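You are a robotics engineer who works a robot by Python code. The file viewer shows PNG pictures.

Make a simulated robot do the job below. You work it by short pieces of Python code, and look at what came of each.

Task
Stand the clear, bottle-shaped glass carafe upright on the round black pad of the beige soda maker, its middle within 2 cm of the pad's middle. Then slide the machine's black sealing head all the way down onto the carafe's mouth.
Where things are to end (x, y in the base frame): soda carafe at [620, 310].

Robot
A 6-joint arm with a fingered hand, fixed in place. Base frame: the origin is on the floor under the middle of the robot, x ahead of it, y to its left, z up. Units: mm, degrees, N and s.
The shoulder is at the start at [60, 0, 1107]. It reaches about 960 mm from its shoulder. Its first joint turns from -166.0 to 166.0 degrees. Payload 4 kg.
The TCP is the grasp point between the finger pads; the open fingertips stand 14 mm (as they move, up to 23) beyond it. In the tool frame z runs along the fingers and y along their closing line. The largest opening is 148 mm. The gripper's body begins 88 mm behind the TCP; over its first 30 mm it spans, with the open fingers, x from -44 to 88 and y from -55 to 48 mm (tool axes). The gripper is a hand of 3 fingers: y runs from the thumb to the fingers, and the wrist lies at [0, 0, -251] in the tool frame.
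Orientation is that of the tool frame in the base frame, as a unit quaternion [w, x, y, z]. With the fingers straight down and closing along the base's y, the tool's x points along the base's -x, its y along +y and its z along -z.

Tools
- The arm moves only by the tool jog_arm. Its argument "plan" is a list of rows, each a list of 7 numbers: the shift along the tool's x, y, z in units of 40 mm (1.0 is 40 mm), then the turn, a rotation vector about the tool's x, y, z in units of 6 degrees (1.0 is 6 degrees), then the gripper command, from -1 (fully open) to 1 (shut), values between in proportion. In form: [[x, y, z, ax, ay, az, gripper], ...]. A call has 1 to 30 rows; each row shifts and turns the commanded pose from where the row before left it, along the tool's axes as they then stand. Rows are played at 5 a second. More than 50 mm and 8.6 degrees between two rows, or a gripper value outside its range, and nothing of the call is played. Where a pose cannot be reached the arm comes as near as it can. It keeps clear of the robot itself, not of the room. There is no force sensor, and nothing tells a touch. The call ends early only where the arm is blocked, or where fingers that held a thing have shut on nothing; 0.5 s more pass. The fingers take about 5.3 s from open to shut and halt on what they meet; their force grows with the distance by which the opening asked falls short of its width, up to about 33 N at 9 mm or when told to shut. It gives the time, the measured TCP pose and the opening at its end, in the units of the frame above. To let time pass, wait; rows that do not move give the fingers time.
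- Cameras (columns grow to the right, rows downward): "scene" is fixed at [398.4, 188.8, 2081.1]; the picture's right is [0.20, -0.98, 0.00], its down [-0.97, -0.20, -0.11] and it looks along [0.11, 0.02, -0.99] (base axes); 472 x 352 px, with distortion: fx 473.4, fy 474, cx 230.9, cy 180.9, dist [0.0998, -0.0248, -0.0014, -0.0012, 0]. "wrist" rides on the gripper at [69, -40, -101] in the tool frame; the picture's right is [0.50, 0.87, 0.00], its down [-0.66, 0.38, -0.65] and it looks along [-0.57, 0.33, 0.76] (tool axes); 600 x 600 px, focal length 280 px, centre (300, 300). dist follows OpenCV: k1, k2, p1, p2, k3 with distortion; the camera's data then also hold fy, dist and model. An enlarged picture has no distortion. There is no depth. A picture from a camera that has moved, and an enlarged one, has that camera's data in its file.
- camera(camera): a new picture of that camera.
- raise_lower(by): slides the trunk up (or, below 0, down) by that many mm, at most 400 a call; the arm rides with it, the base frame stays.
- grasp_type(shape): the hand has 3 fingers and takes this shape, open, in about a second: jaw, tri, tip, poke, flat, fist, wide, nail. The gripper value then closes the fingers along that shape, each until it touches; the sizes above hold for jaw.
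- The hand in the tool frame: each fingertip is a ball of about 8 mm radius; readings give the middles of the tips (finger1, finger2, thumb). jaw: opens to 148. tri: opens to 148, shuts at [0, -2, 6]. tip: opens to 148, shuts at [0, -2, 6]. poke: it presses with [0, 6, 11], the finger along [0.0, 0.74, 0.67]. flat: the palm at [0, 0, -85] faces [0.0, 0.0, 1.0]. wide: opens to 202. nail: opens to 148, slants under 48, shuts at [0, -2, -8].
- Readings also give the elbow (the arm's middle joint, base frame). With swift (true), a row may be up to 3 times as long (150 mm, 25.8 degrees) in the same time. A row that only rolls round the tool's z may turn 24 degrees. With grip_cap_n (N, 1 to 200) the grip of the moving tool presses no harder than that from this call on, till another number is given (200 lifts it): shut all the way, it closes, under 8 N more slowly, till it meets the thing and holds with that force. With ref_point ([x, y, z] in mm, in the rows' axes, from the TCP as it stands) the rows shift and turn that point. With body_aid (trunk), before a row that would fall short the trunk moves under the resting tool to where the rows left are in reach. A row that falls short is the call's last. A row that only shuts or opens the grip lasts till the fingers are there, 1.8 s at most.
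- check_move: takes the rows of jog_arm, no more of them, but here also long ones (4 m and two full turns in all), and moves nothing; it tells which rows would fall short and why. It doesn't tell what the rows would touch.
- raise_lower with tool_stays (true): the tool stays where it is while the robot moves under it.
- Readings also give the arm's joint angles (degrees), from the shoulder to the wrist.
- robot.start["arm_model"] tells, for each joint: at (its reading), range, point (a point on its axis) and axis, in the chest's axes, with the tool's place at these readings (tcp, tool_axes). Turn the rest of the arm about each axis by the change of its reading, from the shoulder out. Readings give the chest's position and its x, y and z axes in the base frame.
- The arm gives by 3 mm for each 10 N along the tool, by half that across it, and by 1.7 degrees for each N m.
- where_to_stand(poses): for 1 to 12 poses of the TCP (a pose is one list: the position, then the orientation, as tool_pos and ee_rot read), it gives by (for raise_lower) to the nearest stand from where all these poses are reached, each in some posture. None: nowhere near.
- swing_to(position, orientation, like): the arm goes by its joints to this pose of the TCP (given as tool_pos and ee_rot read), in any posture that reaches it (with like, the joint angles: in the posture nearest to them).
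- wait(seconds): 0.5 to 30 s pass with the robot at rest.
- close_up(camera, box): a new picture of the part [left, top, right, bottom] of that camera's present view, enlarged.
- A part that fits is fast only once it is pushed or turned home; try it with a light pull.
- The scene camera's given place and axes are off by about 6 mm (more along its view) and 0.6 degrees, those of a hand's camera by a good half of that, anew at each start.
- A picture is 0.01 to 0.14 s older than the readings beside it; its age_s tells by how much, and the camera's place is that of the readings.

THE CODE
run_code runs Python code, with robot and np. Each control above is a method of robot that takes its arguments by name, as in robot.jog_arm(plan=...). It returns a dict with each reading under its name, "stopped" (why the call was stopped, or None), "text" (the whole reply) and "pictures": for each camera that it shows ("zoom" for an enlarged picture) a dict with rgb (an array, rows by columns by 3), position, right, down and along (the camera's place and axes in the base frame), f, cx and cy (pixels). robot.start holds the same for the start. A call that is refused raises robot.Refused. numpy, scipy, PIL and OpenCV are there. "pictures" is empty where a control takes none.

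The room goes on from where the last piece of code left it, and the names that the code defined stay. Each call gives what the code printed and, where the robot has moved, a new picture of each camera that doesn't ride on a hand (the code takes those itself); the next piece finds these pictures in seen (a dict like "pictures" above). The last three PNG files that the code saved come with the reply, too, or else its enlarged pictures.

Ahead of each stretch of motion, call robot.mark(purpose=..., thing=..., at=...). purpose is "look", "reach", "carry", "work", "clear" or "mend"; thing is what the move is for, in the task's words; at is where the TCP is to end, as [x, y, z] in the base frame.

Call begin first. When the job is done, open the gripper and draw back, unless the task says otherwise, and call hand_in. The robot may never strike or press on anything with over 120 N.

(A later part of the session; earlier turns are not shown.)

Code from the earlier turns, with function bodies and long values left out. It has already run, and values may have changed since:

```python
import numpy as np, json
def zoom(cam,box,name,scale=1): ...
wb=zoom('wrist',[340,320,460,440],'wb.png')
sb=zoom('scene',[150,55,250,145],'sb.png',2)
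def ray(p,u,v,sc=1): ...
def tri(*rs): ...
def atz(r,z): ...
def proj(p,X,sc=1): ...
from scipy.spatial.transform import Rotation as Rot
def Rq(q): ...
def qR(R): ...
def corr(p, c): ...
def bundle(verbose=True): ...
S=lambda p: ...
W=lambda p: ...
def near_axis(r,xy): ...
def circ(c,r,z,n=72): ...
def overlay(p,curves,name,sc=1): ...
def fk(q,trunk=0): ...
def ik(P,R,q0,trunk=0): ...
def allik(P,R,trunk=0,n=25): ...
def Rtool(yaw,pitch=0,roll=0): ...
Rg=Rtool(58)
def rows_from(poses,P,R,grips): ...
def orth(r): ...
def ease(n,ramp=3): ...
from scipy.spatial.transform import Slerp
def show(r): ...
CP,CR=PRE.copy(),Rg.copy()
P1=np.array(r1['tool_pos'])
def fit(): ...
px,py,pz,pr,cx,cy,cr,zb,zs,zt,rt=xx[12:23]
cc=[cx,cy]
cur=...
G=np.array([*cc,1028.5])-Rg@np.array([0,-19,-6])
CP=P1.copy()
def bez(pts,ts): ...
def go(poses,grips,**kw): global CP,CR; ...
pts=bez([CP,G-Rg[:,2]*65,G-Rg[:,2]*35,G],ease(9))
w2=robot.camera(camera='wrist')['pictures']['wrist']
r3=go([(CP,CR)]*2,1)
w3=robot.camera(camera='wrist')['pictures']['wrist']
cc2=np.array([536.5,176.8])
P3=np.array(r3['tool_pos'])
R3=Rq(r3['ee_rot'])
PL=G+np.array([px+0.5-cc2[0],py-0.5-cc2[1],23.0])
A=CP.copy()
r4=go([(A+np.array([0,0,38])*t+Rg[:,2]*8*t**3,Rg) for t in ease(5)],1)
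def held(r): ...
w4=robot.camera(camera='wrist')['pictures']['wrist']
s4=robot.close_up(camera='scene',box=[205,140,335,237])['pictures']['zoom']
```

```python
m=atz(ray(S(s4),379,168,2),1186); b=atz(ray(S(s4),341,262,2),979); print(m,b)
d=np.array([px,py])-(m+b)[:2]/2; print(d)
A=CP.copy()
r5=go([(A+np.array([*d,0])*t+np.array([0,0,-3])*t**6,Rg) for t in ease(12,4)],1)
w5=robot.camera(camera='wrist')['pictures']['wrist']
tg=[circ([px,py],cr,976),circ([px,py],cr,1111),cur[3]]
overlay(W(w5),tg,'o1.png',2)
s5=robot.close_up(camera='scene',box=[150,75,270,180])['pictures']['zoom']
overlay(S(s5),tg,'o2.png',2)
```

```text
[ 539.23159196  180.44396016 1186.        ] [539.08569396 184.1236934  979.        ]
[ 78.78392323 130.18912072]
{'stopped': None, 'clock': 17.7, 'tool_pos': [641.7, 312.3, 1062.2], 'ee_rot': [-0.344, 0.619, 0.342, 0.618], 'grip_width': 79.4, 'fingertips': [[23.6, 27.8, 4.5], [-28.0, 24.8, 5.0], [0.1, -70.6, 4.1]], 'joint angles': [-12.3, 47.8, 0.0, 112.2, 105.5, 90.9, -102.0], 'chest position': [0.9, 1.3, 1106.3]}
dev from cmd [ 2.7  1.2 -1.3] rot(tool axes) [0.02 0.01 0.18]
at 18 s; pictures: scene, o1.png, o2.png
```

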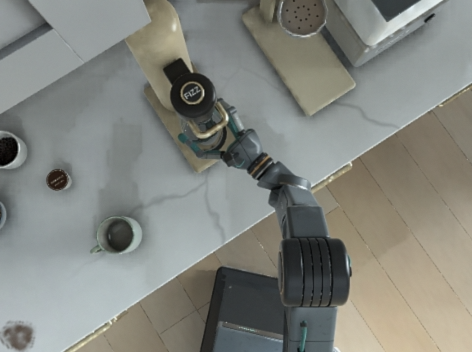

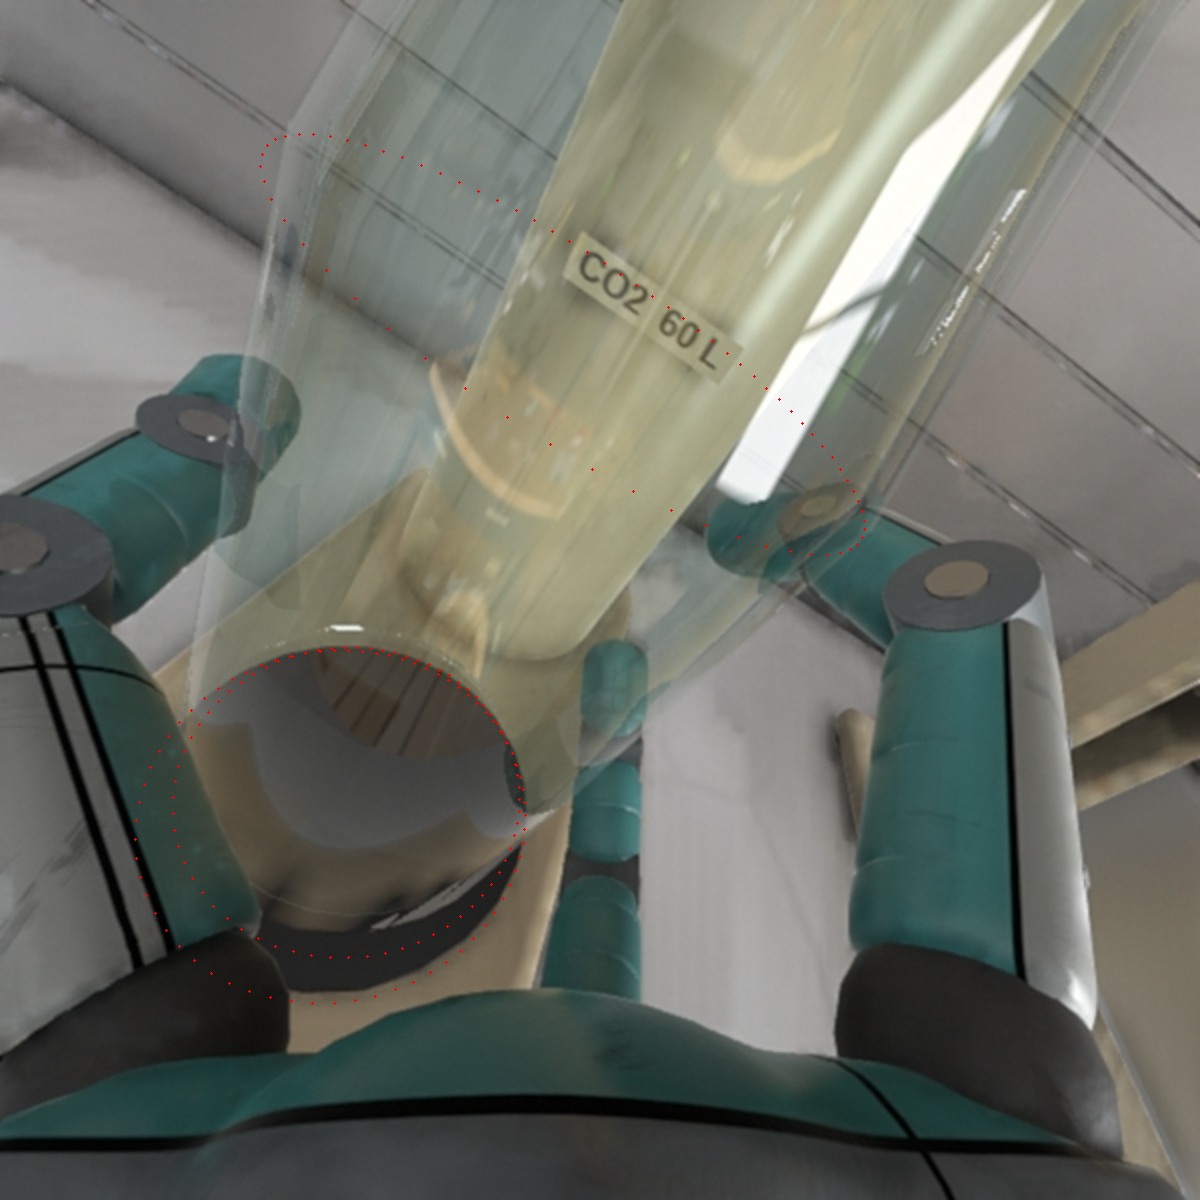

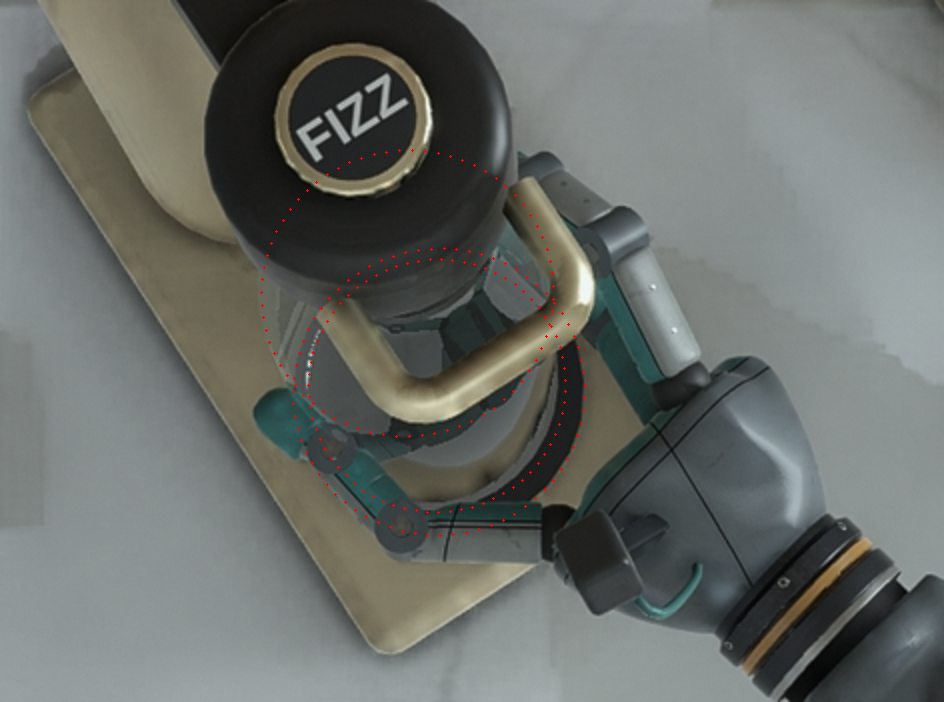

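```python
A=CP.copy()
r6=go([(A+np.array([0,0,-13])*t-Rg[:,2]*1.5*min(1,2*t),Rg) for t in (0.25,0.55,0.8,0.93,1)],1)
w6=robot.camera(camera='wrist')['pictures']['wrist']
tg=[circ([px,py],cr,966),circ([px,py],cr,1101),cur[3]]
overlay(W(w6),[],'o1.png',2)
s6=robot.close_up(camera='scene',box=[150,75,270,180])['pictures']['zoom']
overlay(S(s6),[],'o2.png',2)
wf=zoom('wrist',[70,290,290,510],'wf.png',2)
```

```text
{'stopped': None, 'clock': 18.9, 'tool_pos': [639.0, 310.2, 1052.1], 'ee_rot': [-0.346, 0.619, 0.341, 0.618], 'grip_width': 78.7, 'fingertips': [[24.7, 24.7, 3.9], [-24.5, 24.1, 4.5], [-0.1, -72.1, 3.7]], 'joint angles': [-12.2, 49.1, 0.0, 112.3, 105.1, 92.3, -103.5], 'chest position': [0.2, 1.1, 1106.4]}
dev from cmd [0.8 0.3 1.6] rot(tool axes) [0.09 0.13 0.39]
wf.png (600, 600, 3) {'f': 764.4, 'cx': 627.3, 'cy': 27.3}
at 19 s; pictures: scene, o1.png, o2.png, wf.png
```

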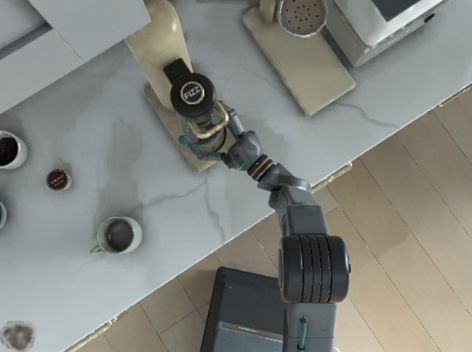

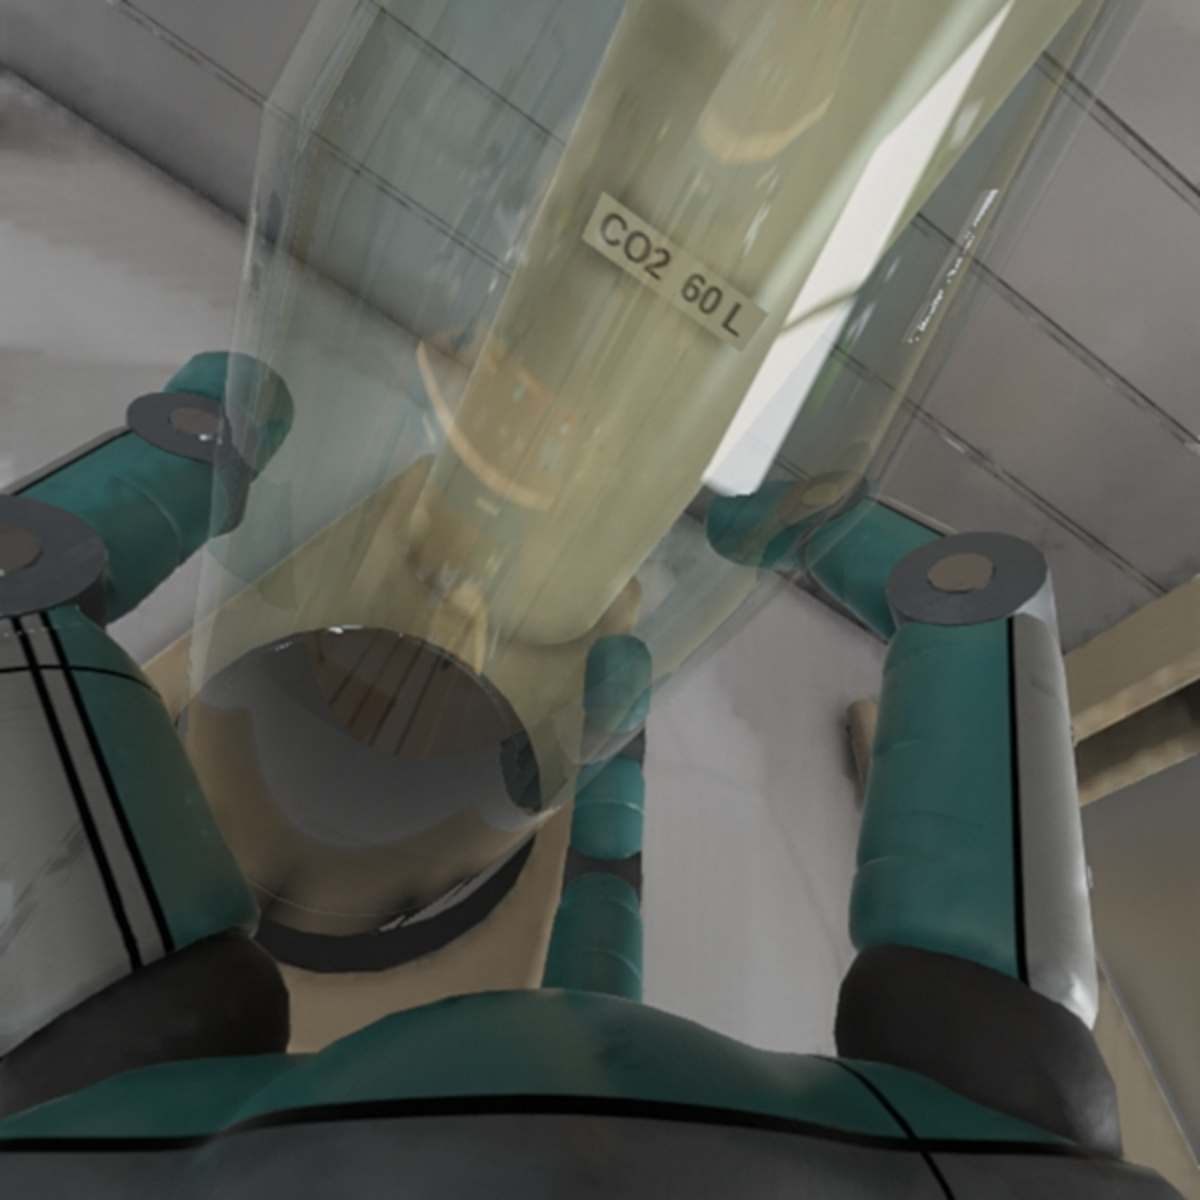

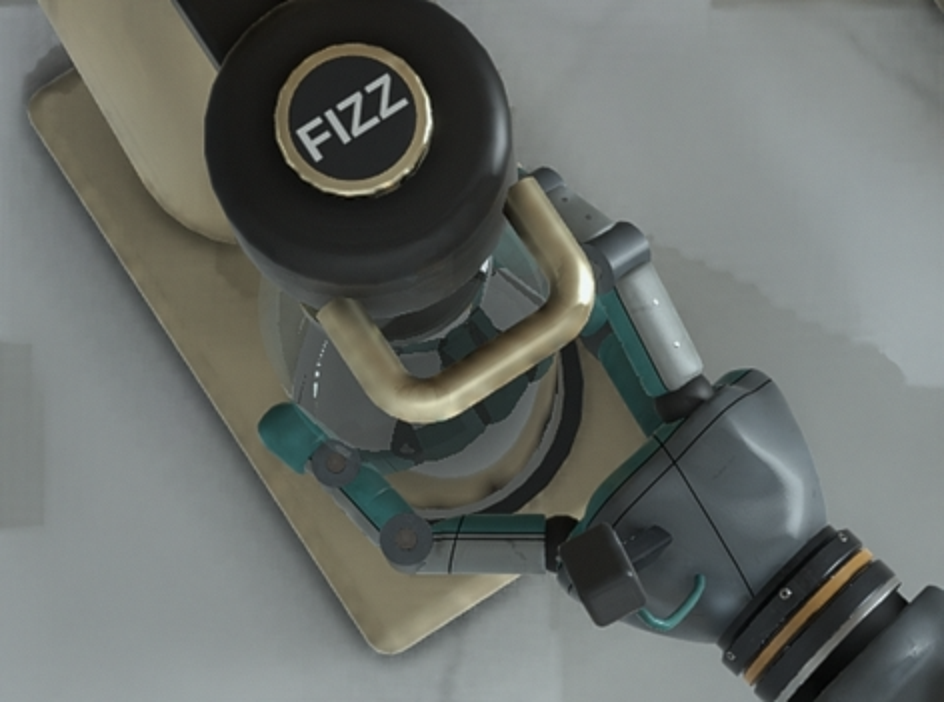

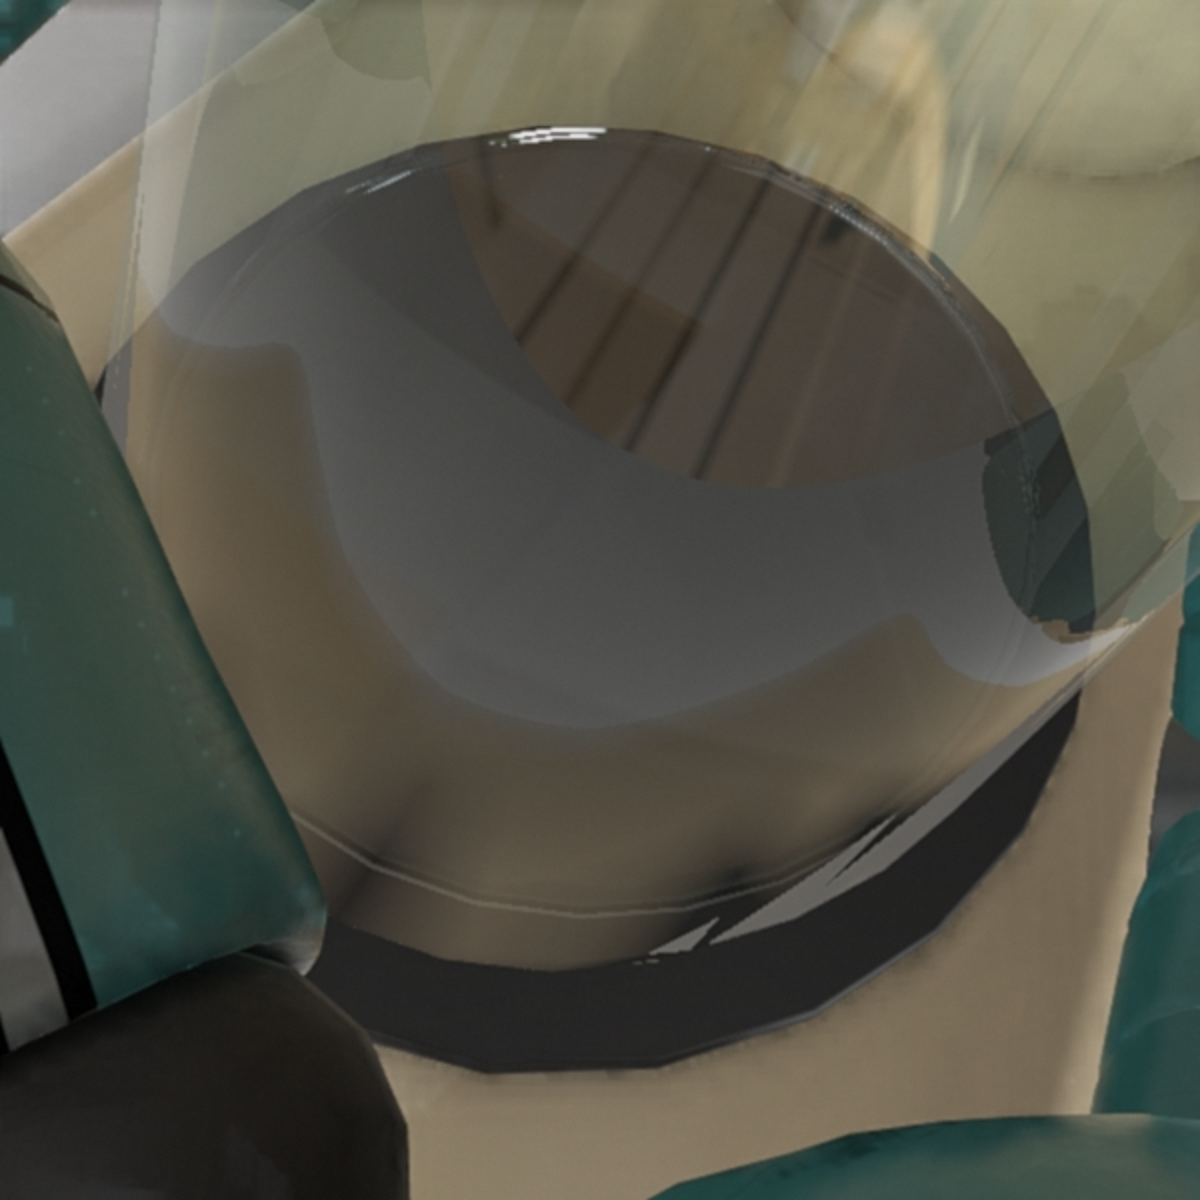

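```python
robot.mark(purpose='clear',thing='glass carafe',at=[round(float(v)) for v in CP])
r7=go([(CP,CR)]*2,-1)
w7=robot.camera(camera='wrist')['pictures']['wrist']
overlay(W(w7),[],'o1.png',1)
s7=robot.close_up(camera='scene',box=[150,75,270,180])['pictures']['zoom']
overlay(S(s7),[],'o2.png',2)
HM=tri(ray(S(sb),585,572,2),ray(W(wb),345,234)); print('handle mid',HM, np.hypot(HM[0][0]-px,HM[0][1]-py))
Rh=Rtool(44.3,0,30); a=Rh[:,2]
dist=(np.array([px,py])-HM[0][:2])@a[:2]
BAR=np.array([px,py,1261.])-a*dist; print(BAR)
H=BAR+[0,0,5]-a*1; H0=H-a*45
A=CP.copy(); N=18; ts=ease(N)
pts=bez([A,A-Rg[:,2]*95-Rg[:,1]*8,A-Rg[:,2]*130+[0,0,20],H0-a*15+[0,0,-60],H0],ts)
sl2=Slerp([0,1],Rot.from_matrix([Rg,Rh]))
def sm(x): x=np.clip(x,0,1); return x*x*(3-2*x)
poses=[(p,sl2(sm((t-0.2)/0.8)).as_matrix()) for p,t in zip(pts,ts)]
ws=[148-(148-56)*np.clip((i-4)/(N-5),0,1) for i in range(N)]
grips=[1-2*w/148 for w in ws]
lat=np.array([a[1],-a[0],0])
for (p,r),w in zip(poses,ws):
    rr=w/2+8
    tips=np.array([p+r@np.array([rr*np.cos(k),rr*np.sin(k),6]) for k in np.radians([30,150,270])])
    print(p.round(),round(w),'axis dist',np.linalg.norm(tips[:,:2]-[px,py],axis=1).round(),'front',((np.array([px,py,0])-tips)@a).round(),'z',tips[:,2].round())
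print(robot.check_move(plan=rows_from(poses+[(H,Rh),(H-[0,0,80],Rh)],CP,CR,grips+[1,1]))['text'])
```

```text
{'stopped': None, 'clock': 20.3, 'tool_pos': [639.0, 310.2, 1047.4], 'ee_rot': [-0.343, 0.618, 0.344, 0.618], 'grip_width': 147.7, 'fingertips': [[71.6, 40.3, 5.4], [-71.1, 41.5, 6.3], [0.1, -81.7, 5.7]], 'joint angles': [-12.2, 49.4, 0.0, 112.4, 105.0, 92.5, -104.3], 'chest position': [0.7, 1.2, 1106.3]}
dev from cmd [ 0.8  0.3 -3.1] rot(tool axes) [ 0.13 -0.04 -0.07]
handle mid (array([ 572.3,  266.2, 1260. ]), [0.5, 0.5]) 64.9956115347201
[ 571.43414216  267.08727749 1261.        ]
[ 634.  304. 1051.] 148 axis dist [59. 59. 64.] front [-21. -21.   9.] z [1122.  980. 1051.]
[ 625.  292. 1051.] 148 axis dist [58. 58. 66.] front [-6. -6. 23.] z [1122.  980. 1051.]
[ 613.  276. 1053.] 148 axis dist [63. 63. 72.] front [13. 13. 43.] z [1124.  982. 1053.]
[ 603.  262. 1057.] 148 axis dist [71. 71. 81.] front [30. 30. 60.] z [1128.  986. 1057.]
[ 594.  250. 1063.] 148 axis dist [81. 80. 91.] front [45. 45. 74.] z [1134.  992. 1063.]
[ 586.  240. 1071.] 141 axis dist [90. 87. 98.] front [59. 59. 85.] z [1138. 1002. 1073.]
[ 578.  233. 1082.] 134 axis dist [ 98.  93. 104.] front [70. 71. 94.] z [1144. 1015. 1087.]
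[ 571.  227. 1095.] 127 axis dist [105.  98. 109.] front [ 80.  81. 101.] z [1153. 1030. 1103.]
[ 564.  223. 1110.] 120 axis dist [111. 102. 113.] front [ 88.  90. 106.] z [1163. 1047. 1122.]
[ 558.  221. 1128.] 113 axis dist [116. 105. 116.] front [ 95.  97. 109.] z [1175. 1066. 1142.]
[ 552.  221. 1147.] 106 axis dist [119. 108. 118.] front [101. 103. 112.] z [1189. 1088. 1164.]
[ 547.  222. 1167.] 98 axis dist [121. 110. 119.] front [105. 107. 113.] z [1204. 1111. 1187.]
[ 543.  223. 1189.] 91 axis dist [121. 110. 119.] front [108. 109. 113.] z [1221. 1135. 1210.]
[ 540.  226. 1210.] 84 axis dist [120. 111. 119.] front [109. 110. 112.] z [1238. 1160. 1232.]
[ 537.  229. 1230.] 77 axis dist [118. 110. 117.] front [109. 110. 111.] z [1255. 1184. 1252.]
[ 537.  232. 1249.] 70 axis dist [114. 108. 114.] front [108. 108. 108.] z [1271. 1206. 1271.]
[ 538.  234. 1261.] 63 axis dist [112. 106. 112.] front [106. 106. 106.] z [1281. 1221. 1281.]
[ 539.  235. 1266.] 56 axis dist [110. 105. 110.] front [105. 105. 105.] z [1284. 1230. 1284.]
every row is in reach
fingertips at the last pose, as now bent (base frame): [[626.0, 219.0, 1225.0], [576.0, 270.0, 1103.0], [527.0, 320.0, 1226.0]]
at 20 s; pictures: scene, o1.png, o2.png
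```

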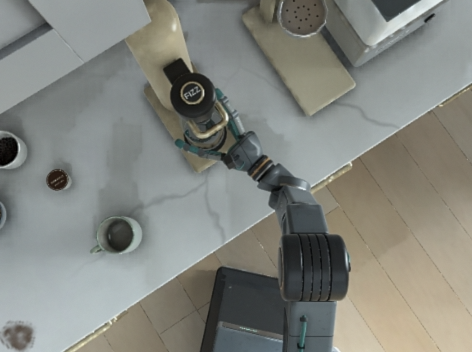

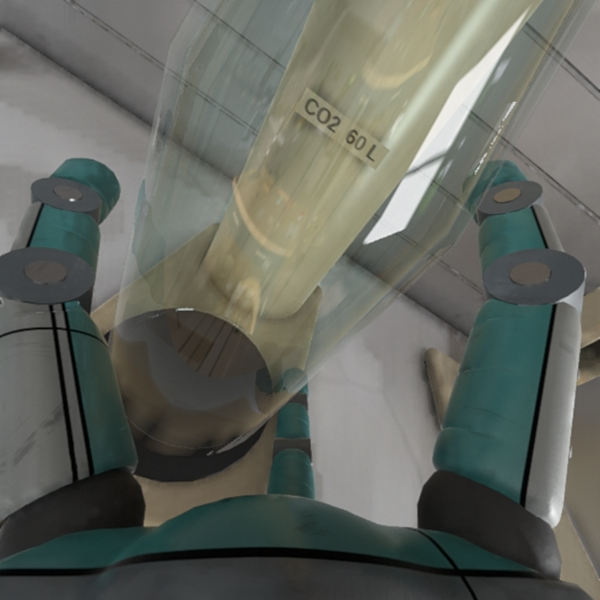

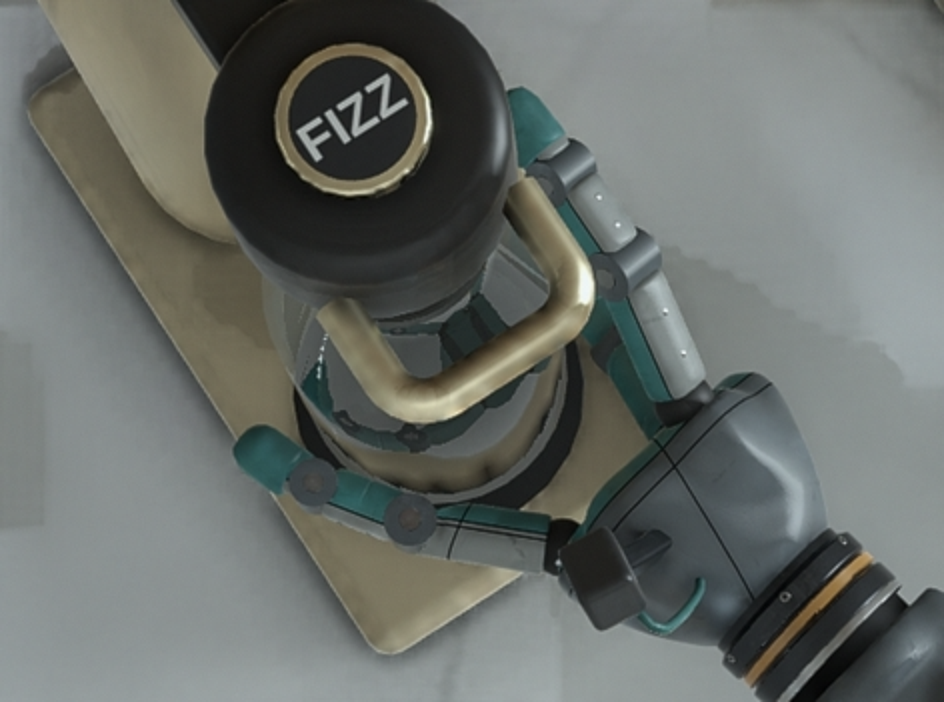

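```python
poses=[(p+np.array([0,0,4.0*(1-t)+1.0*t]),r) for (p,r),t in zip(poses,ts)]
robot.mark(purpose='reach',thing="sealing head's handle",at=[round(float(v)) for v in H])
r8=go(poses,grips)
w8=robot.camera(camera='wrist')['pictures']['wrist']
barl=np.array([BAR+lat*t for t in np.linspace(-25,25,11)])
overlay(W(w8),[barl,circ([px,py],rt,1174),circ([px,py],19,1293)],'o1.png',2)
s8=robot.close_up(camera='scene',box=[160,65,300,170])['pictures']['zoom']
P8=np.array(r8['tool_pos']);R8=Rq(r8['ee_rot'])
overlay(S(s8),[barl,np.array([P8+R8@np.array(t) for t in r8['fingertips']])],'o2.png',2)
```

```text
{'stopped': None, 'clock': 24.5, 'tool_pos': [539.6, 232.3, 1266.0], 'ee_rot': [-0.427, 0.7, 0.088, 0.565], 'grip_width': 55.1, 'fingertips': [[27.5, 16.1, 5.2], [-27.7, 15.9, 4.9], [0.2, -34.1, 5.1]], 'joint angles': [-10.8, 7.1, 0.0, 135.7, 121.0, 70.5, -56.9], 'chest position': [-0.1, 0.8, 1107.6]}
dev from cmd [ 1.1 -2.7 -1. ] rot(tool axes) [ 0.06  0.22 -0.09]
at 24 s; pictures: scene, o1.png, o2.png
```

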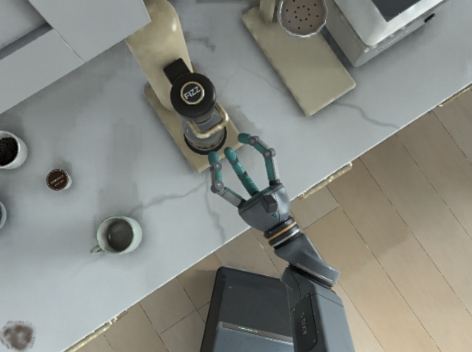

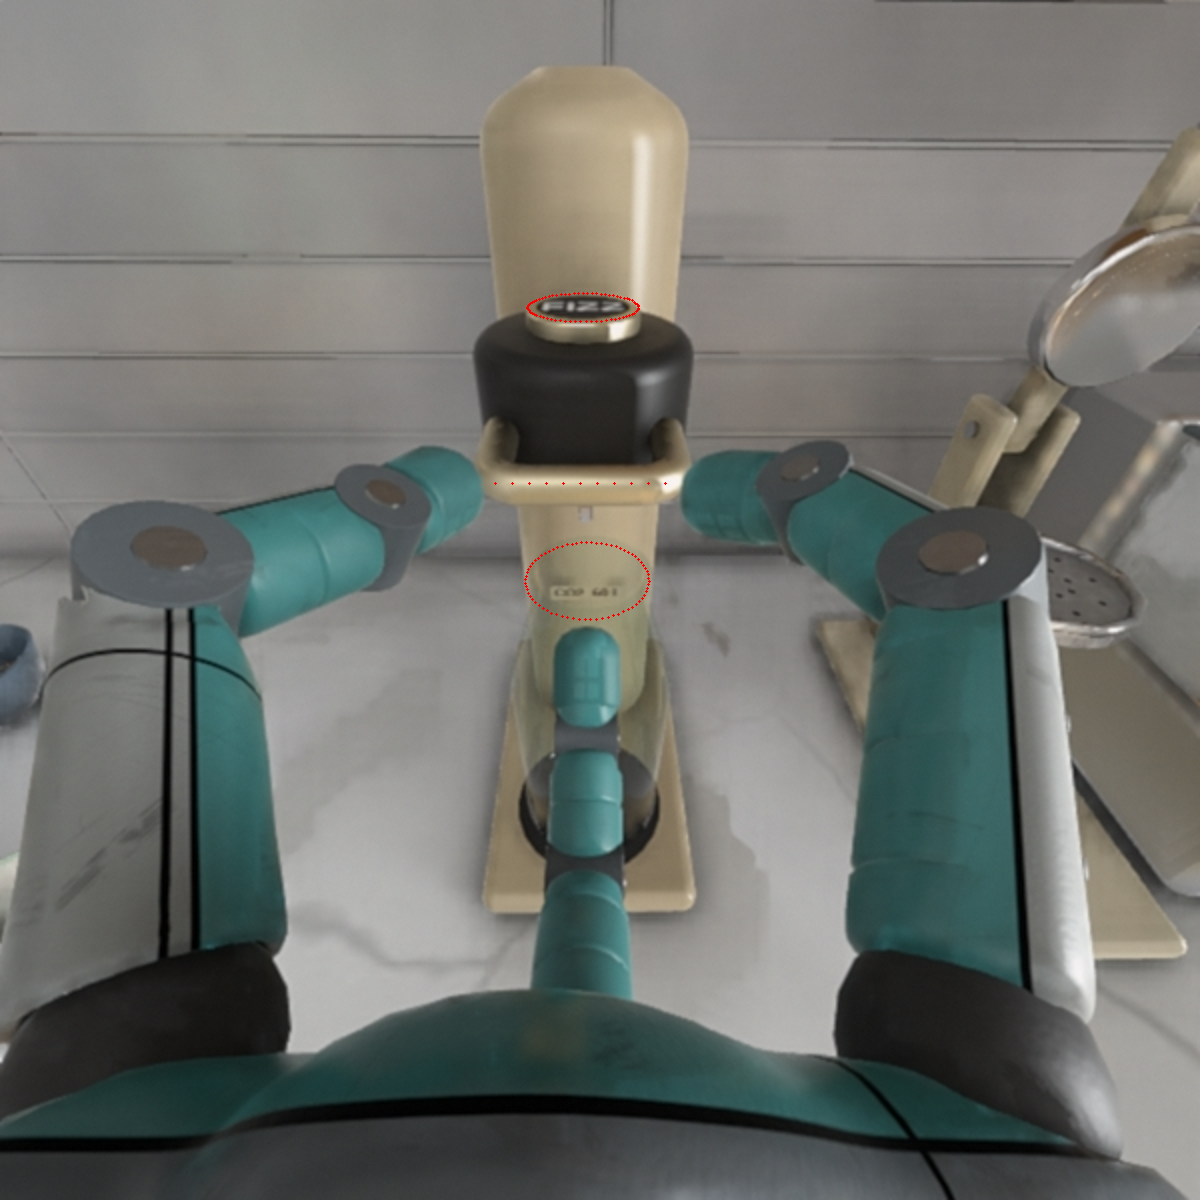

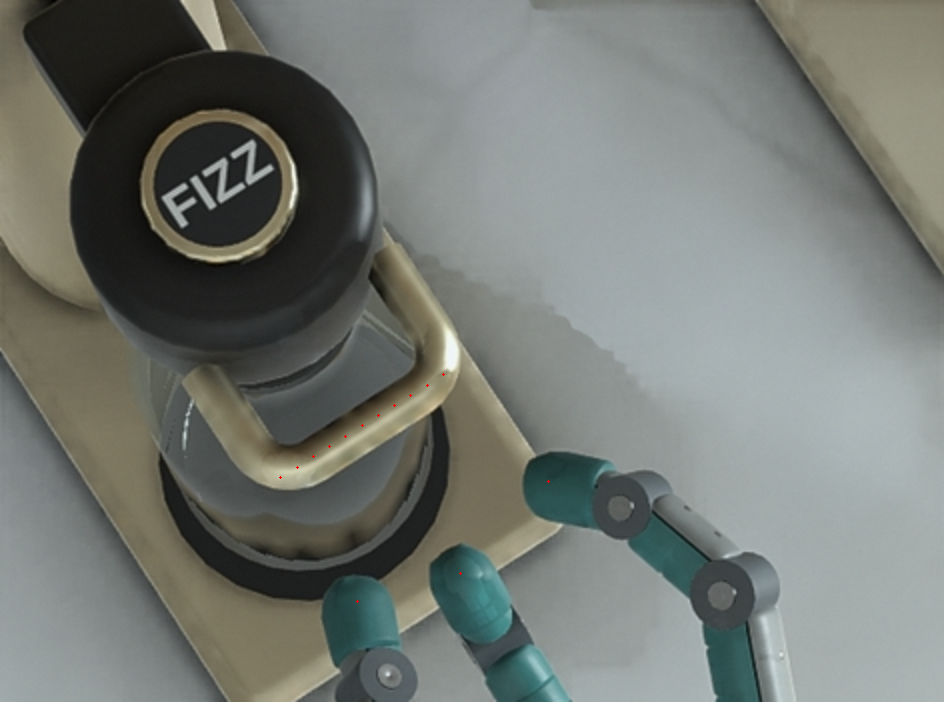

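```python
wg=zoom('wrist',[205,140,385,330],'wg.png',2)
overlay(W(wg),[circ([px,py],rt,1174,36)],'o1.png',2)
print('nozzle tip',near_axis(ray(W(w8),585,519,2),[px,py]))
```

```text
wg.png (600, 600, 3) {'f': 885.1, 'cx': 315.8, 'cy': 505.3}
nozzle tip (array([ 617.4,  313. , 1207.4]), 0.7)
at 24 s; pictures: wg.png, o1.png
```

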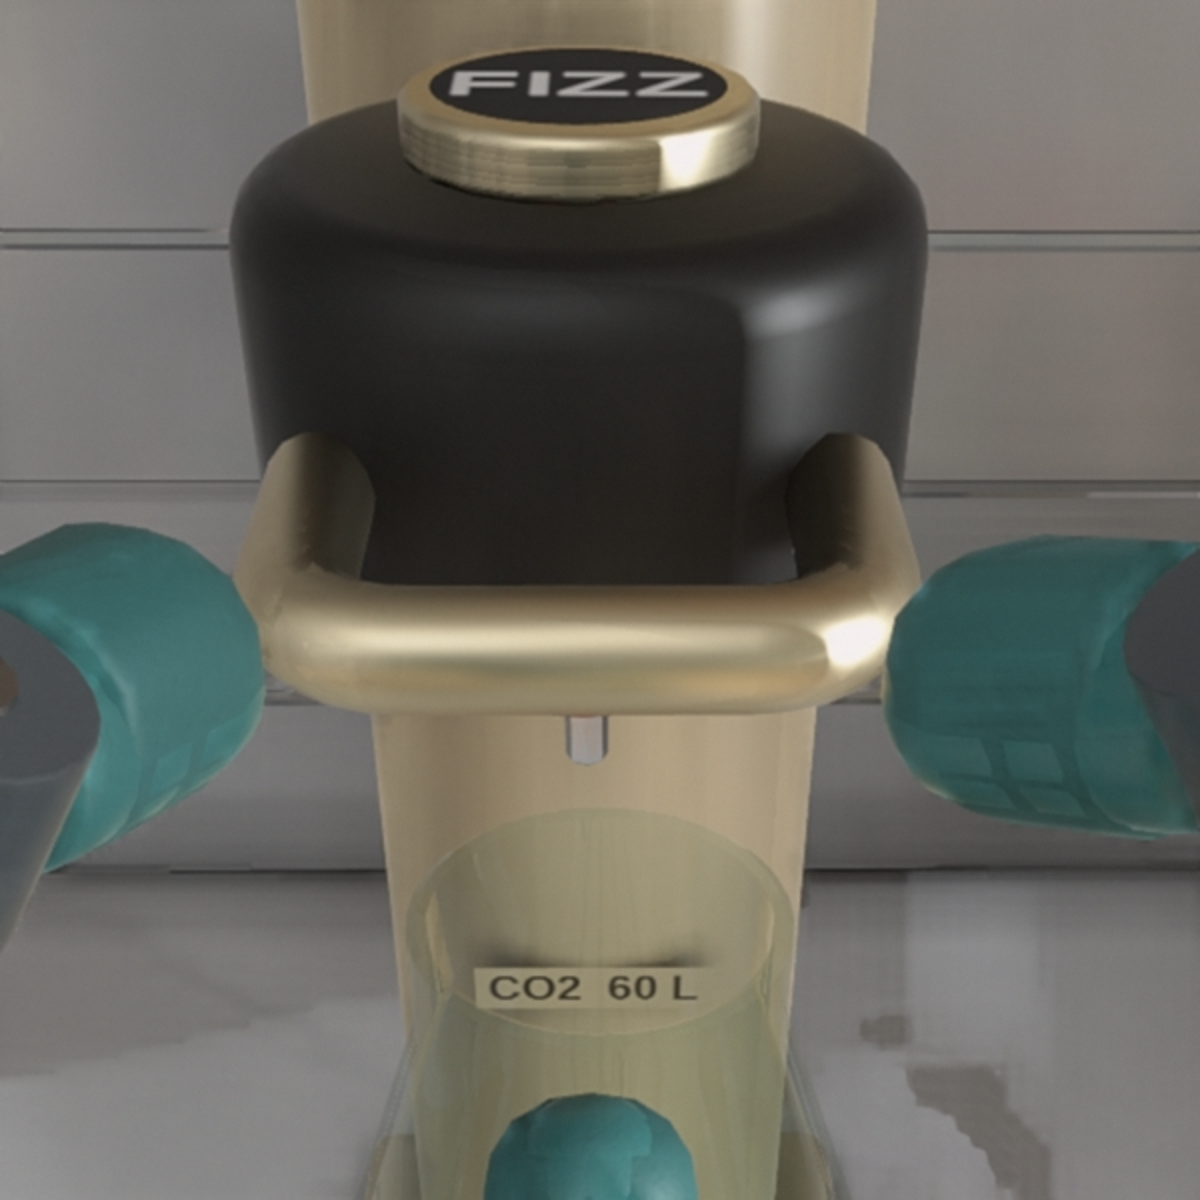

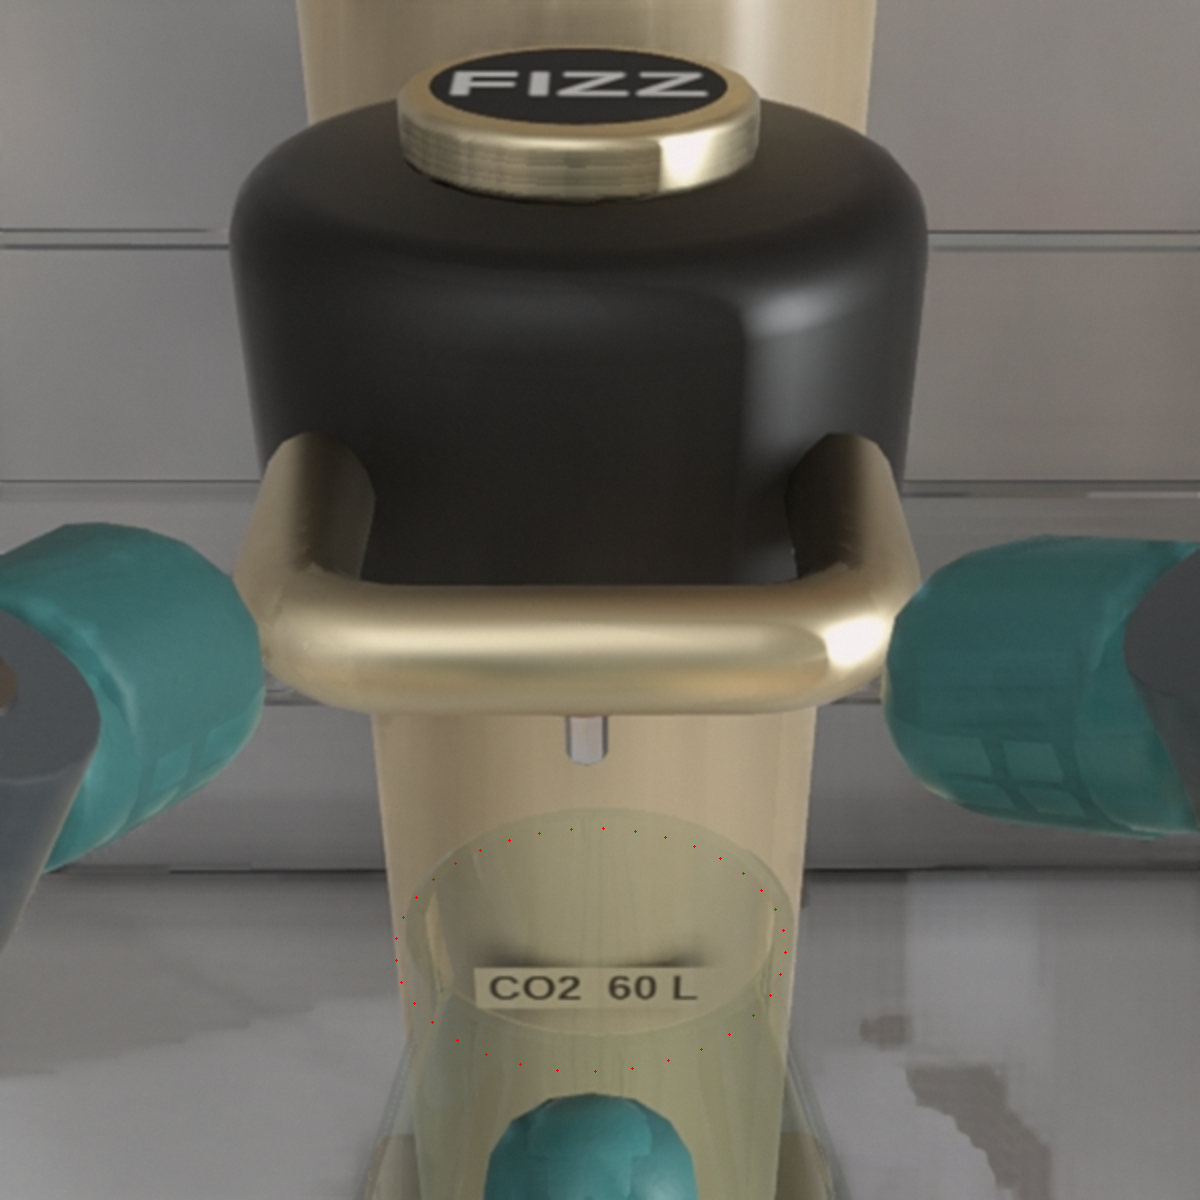

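```python
for z_ in (1230,1235,1240,1245): print(z_,np.linalg.norm(atz(ray(S(sb),440,526,2),z_)[:2]-[px,py]).round(1),end='; ')
print('r head',[np.linalg.norm(atz(ray(S(sb),*uv,2),1279)[:2]-[px,py]).round(1) for uv in [(238,315),(597,315)]])
CP=P8.copy(); H=BAR+[0,0,4.5]-a*3
A=CP.copy(); ts=ease(5,2)
robot.mark(purpose='reach',thing="sealing head's handle",at=[round(float(v)) for v in H])
gs=[1-2*w/148 for w in (56,56,53,50,47)]
r9=go([(A+(H-A)*t,Rh) for t in ts]+[(H,Rh)],gs+[1])
w9=robot.camera(camera='wrist')['pictures']['wrist']; overlay(W(w9),[],'o1.png',2)
s9=robot.close_up(camera='scene',box=[160,65,300,170])['pictures']['zoom']; overlay(S(s9),[],'o2.png',2)
```

```text
1230 36.1; 1235 37.3; 1240 38.5; 1245 39.7; r head [np.float64(39.0), np.float64(39.7)]
{'stopped': None, 'clock': 28.3, 'tool_pos': [569.7, 267.9, 1265.3], 'ee_rot': [-0.428, 0.703, 0.086, 0.562], 'grip_width': 12.4, 'fingertips': [[4.7, -0.7, 3.8], [-14.3, 8.6, 4.7], [-0.1, -9.5, 3.1]], 'joint angles': [-15.6, 11.4, 0.0, 129.1, 126.7, 65.7, -55.9], 'chest position': [0.4, 1.3, 1106.4]}
dev from cmd [ 0.4  2.9 -0.2] rot(tool axes) [-0.1  -0.11  0.32]
at 28 s; pictures: scene, o1.png, o2.png
```

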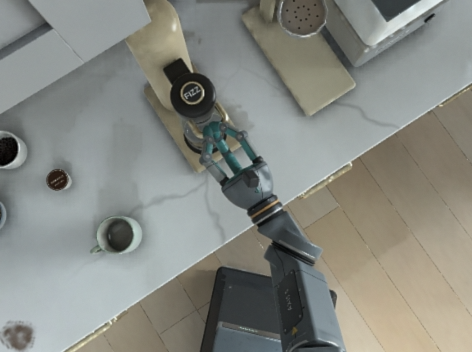

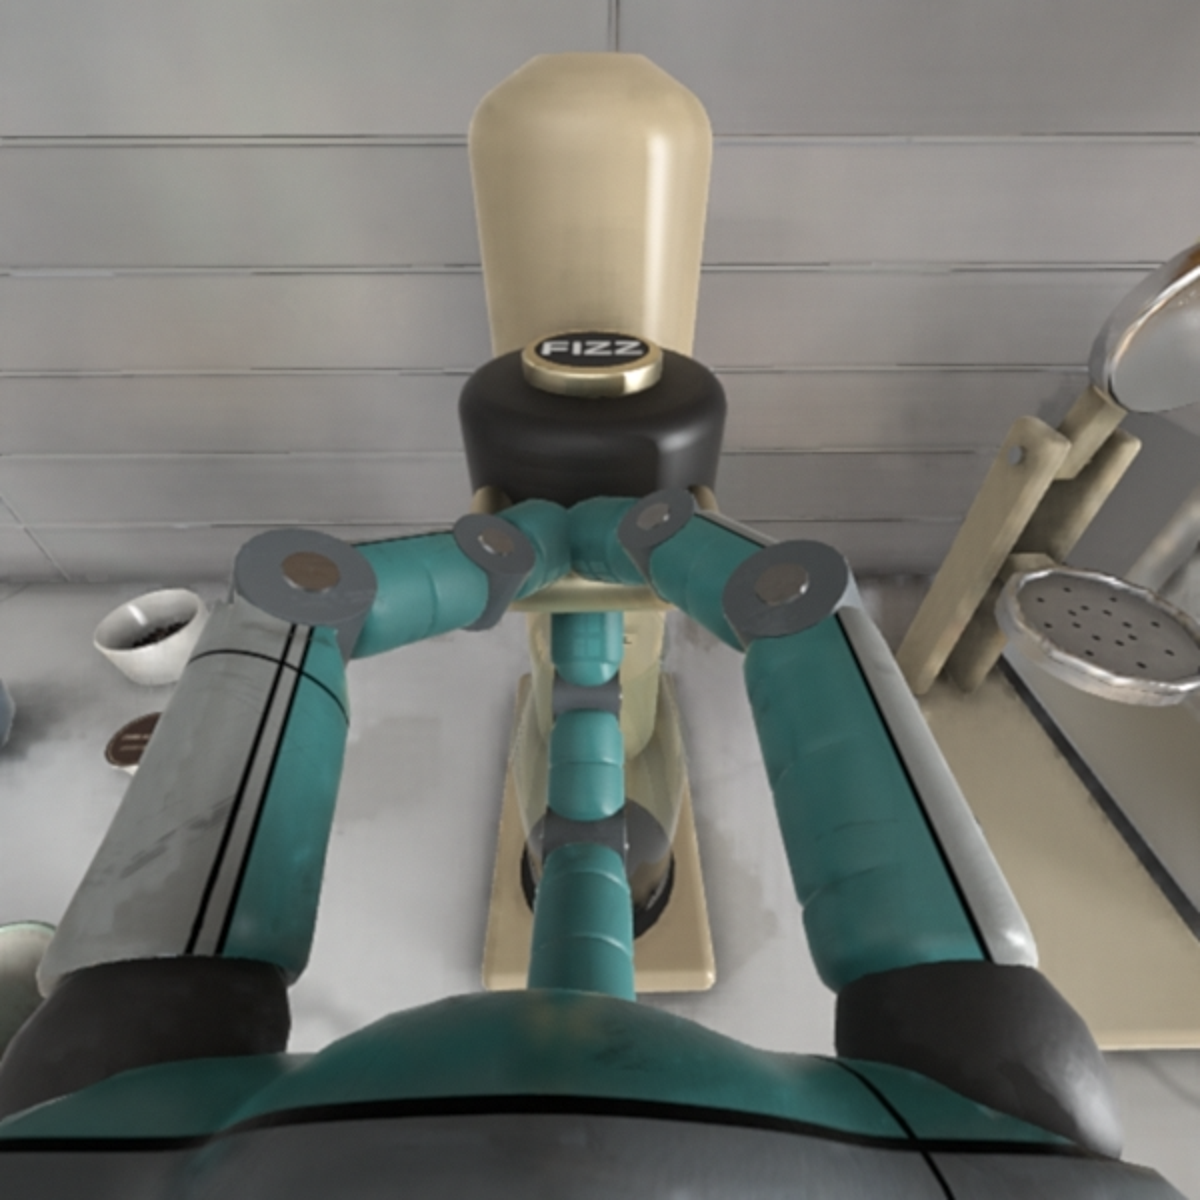

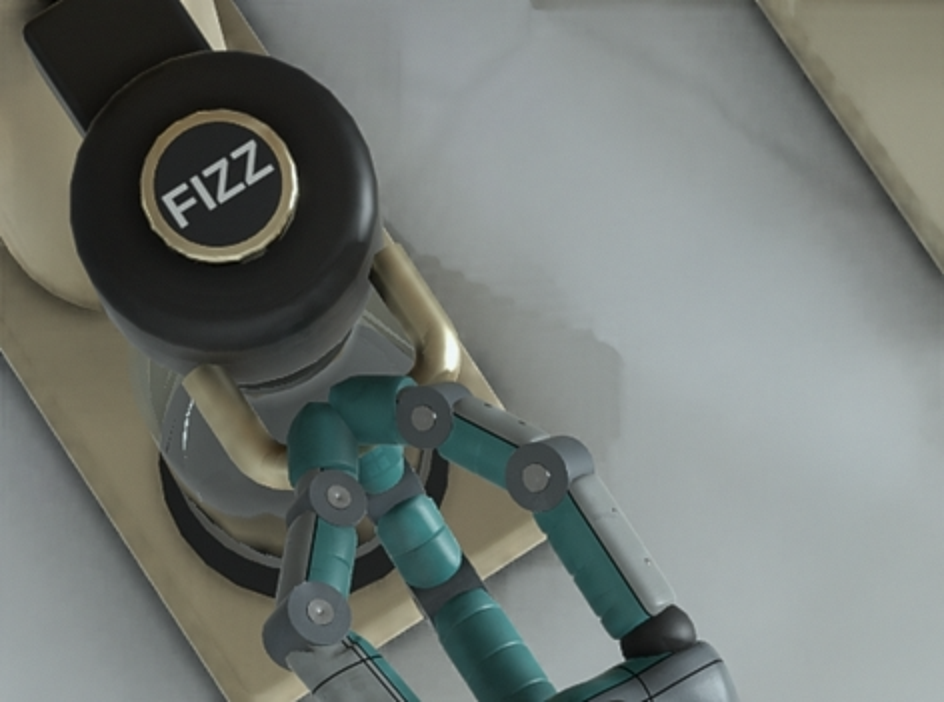

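```python
A=CP.copy(); HA=A.copy()
robot.mark(purpose='work',thing='black sealing head',at=[round(float(v)) for v in A-[0,0,70]])
r10=go([(A-np.array([0,0,d_]),Rh) for d_ in (3,9,17,26,35,44,52,58,62,65)],1)
def headz(name):
    z=robot.close_up(camera='scene',box=[160,65,300,170])['pictures']['zoom']; overlay(S(z),[],name,2); return z
w10=robot.camera(camera='wrist')['pictures']['wrist']; overlay(W(w10),[],'o1.png',2)
s10=headz('o2.png')
```

```text
{'stopped': None, 'clock': 30.8, 'tool_pos': [570.0, 267.2, 1207.8], 'ee_rot': [-0.43, 0.698, 0.085, 0.566], 'grip_width': 12.3, 'fingertips': [[4.7, -0.7, 3.8], [-14.3, 8.6, 4.7], [0.2, -9.2, 2.7]], 'joint angles': [-15.6, 19.4, 0.0, 133.1, 126.3, 78.8, -68.2], 'chest position': [-0.7, 1.3, 1107.9]}
dev from cmd [0.7 2.2 7.3] rot(tool axes) [0.2  0.6  0.28]
at 31 s; pictures: scene, o1.png, o2.png
```

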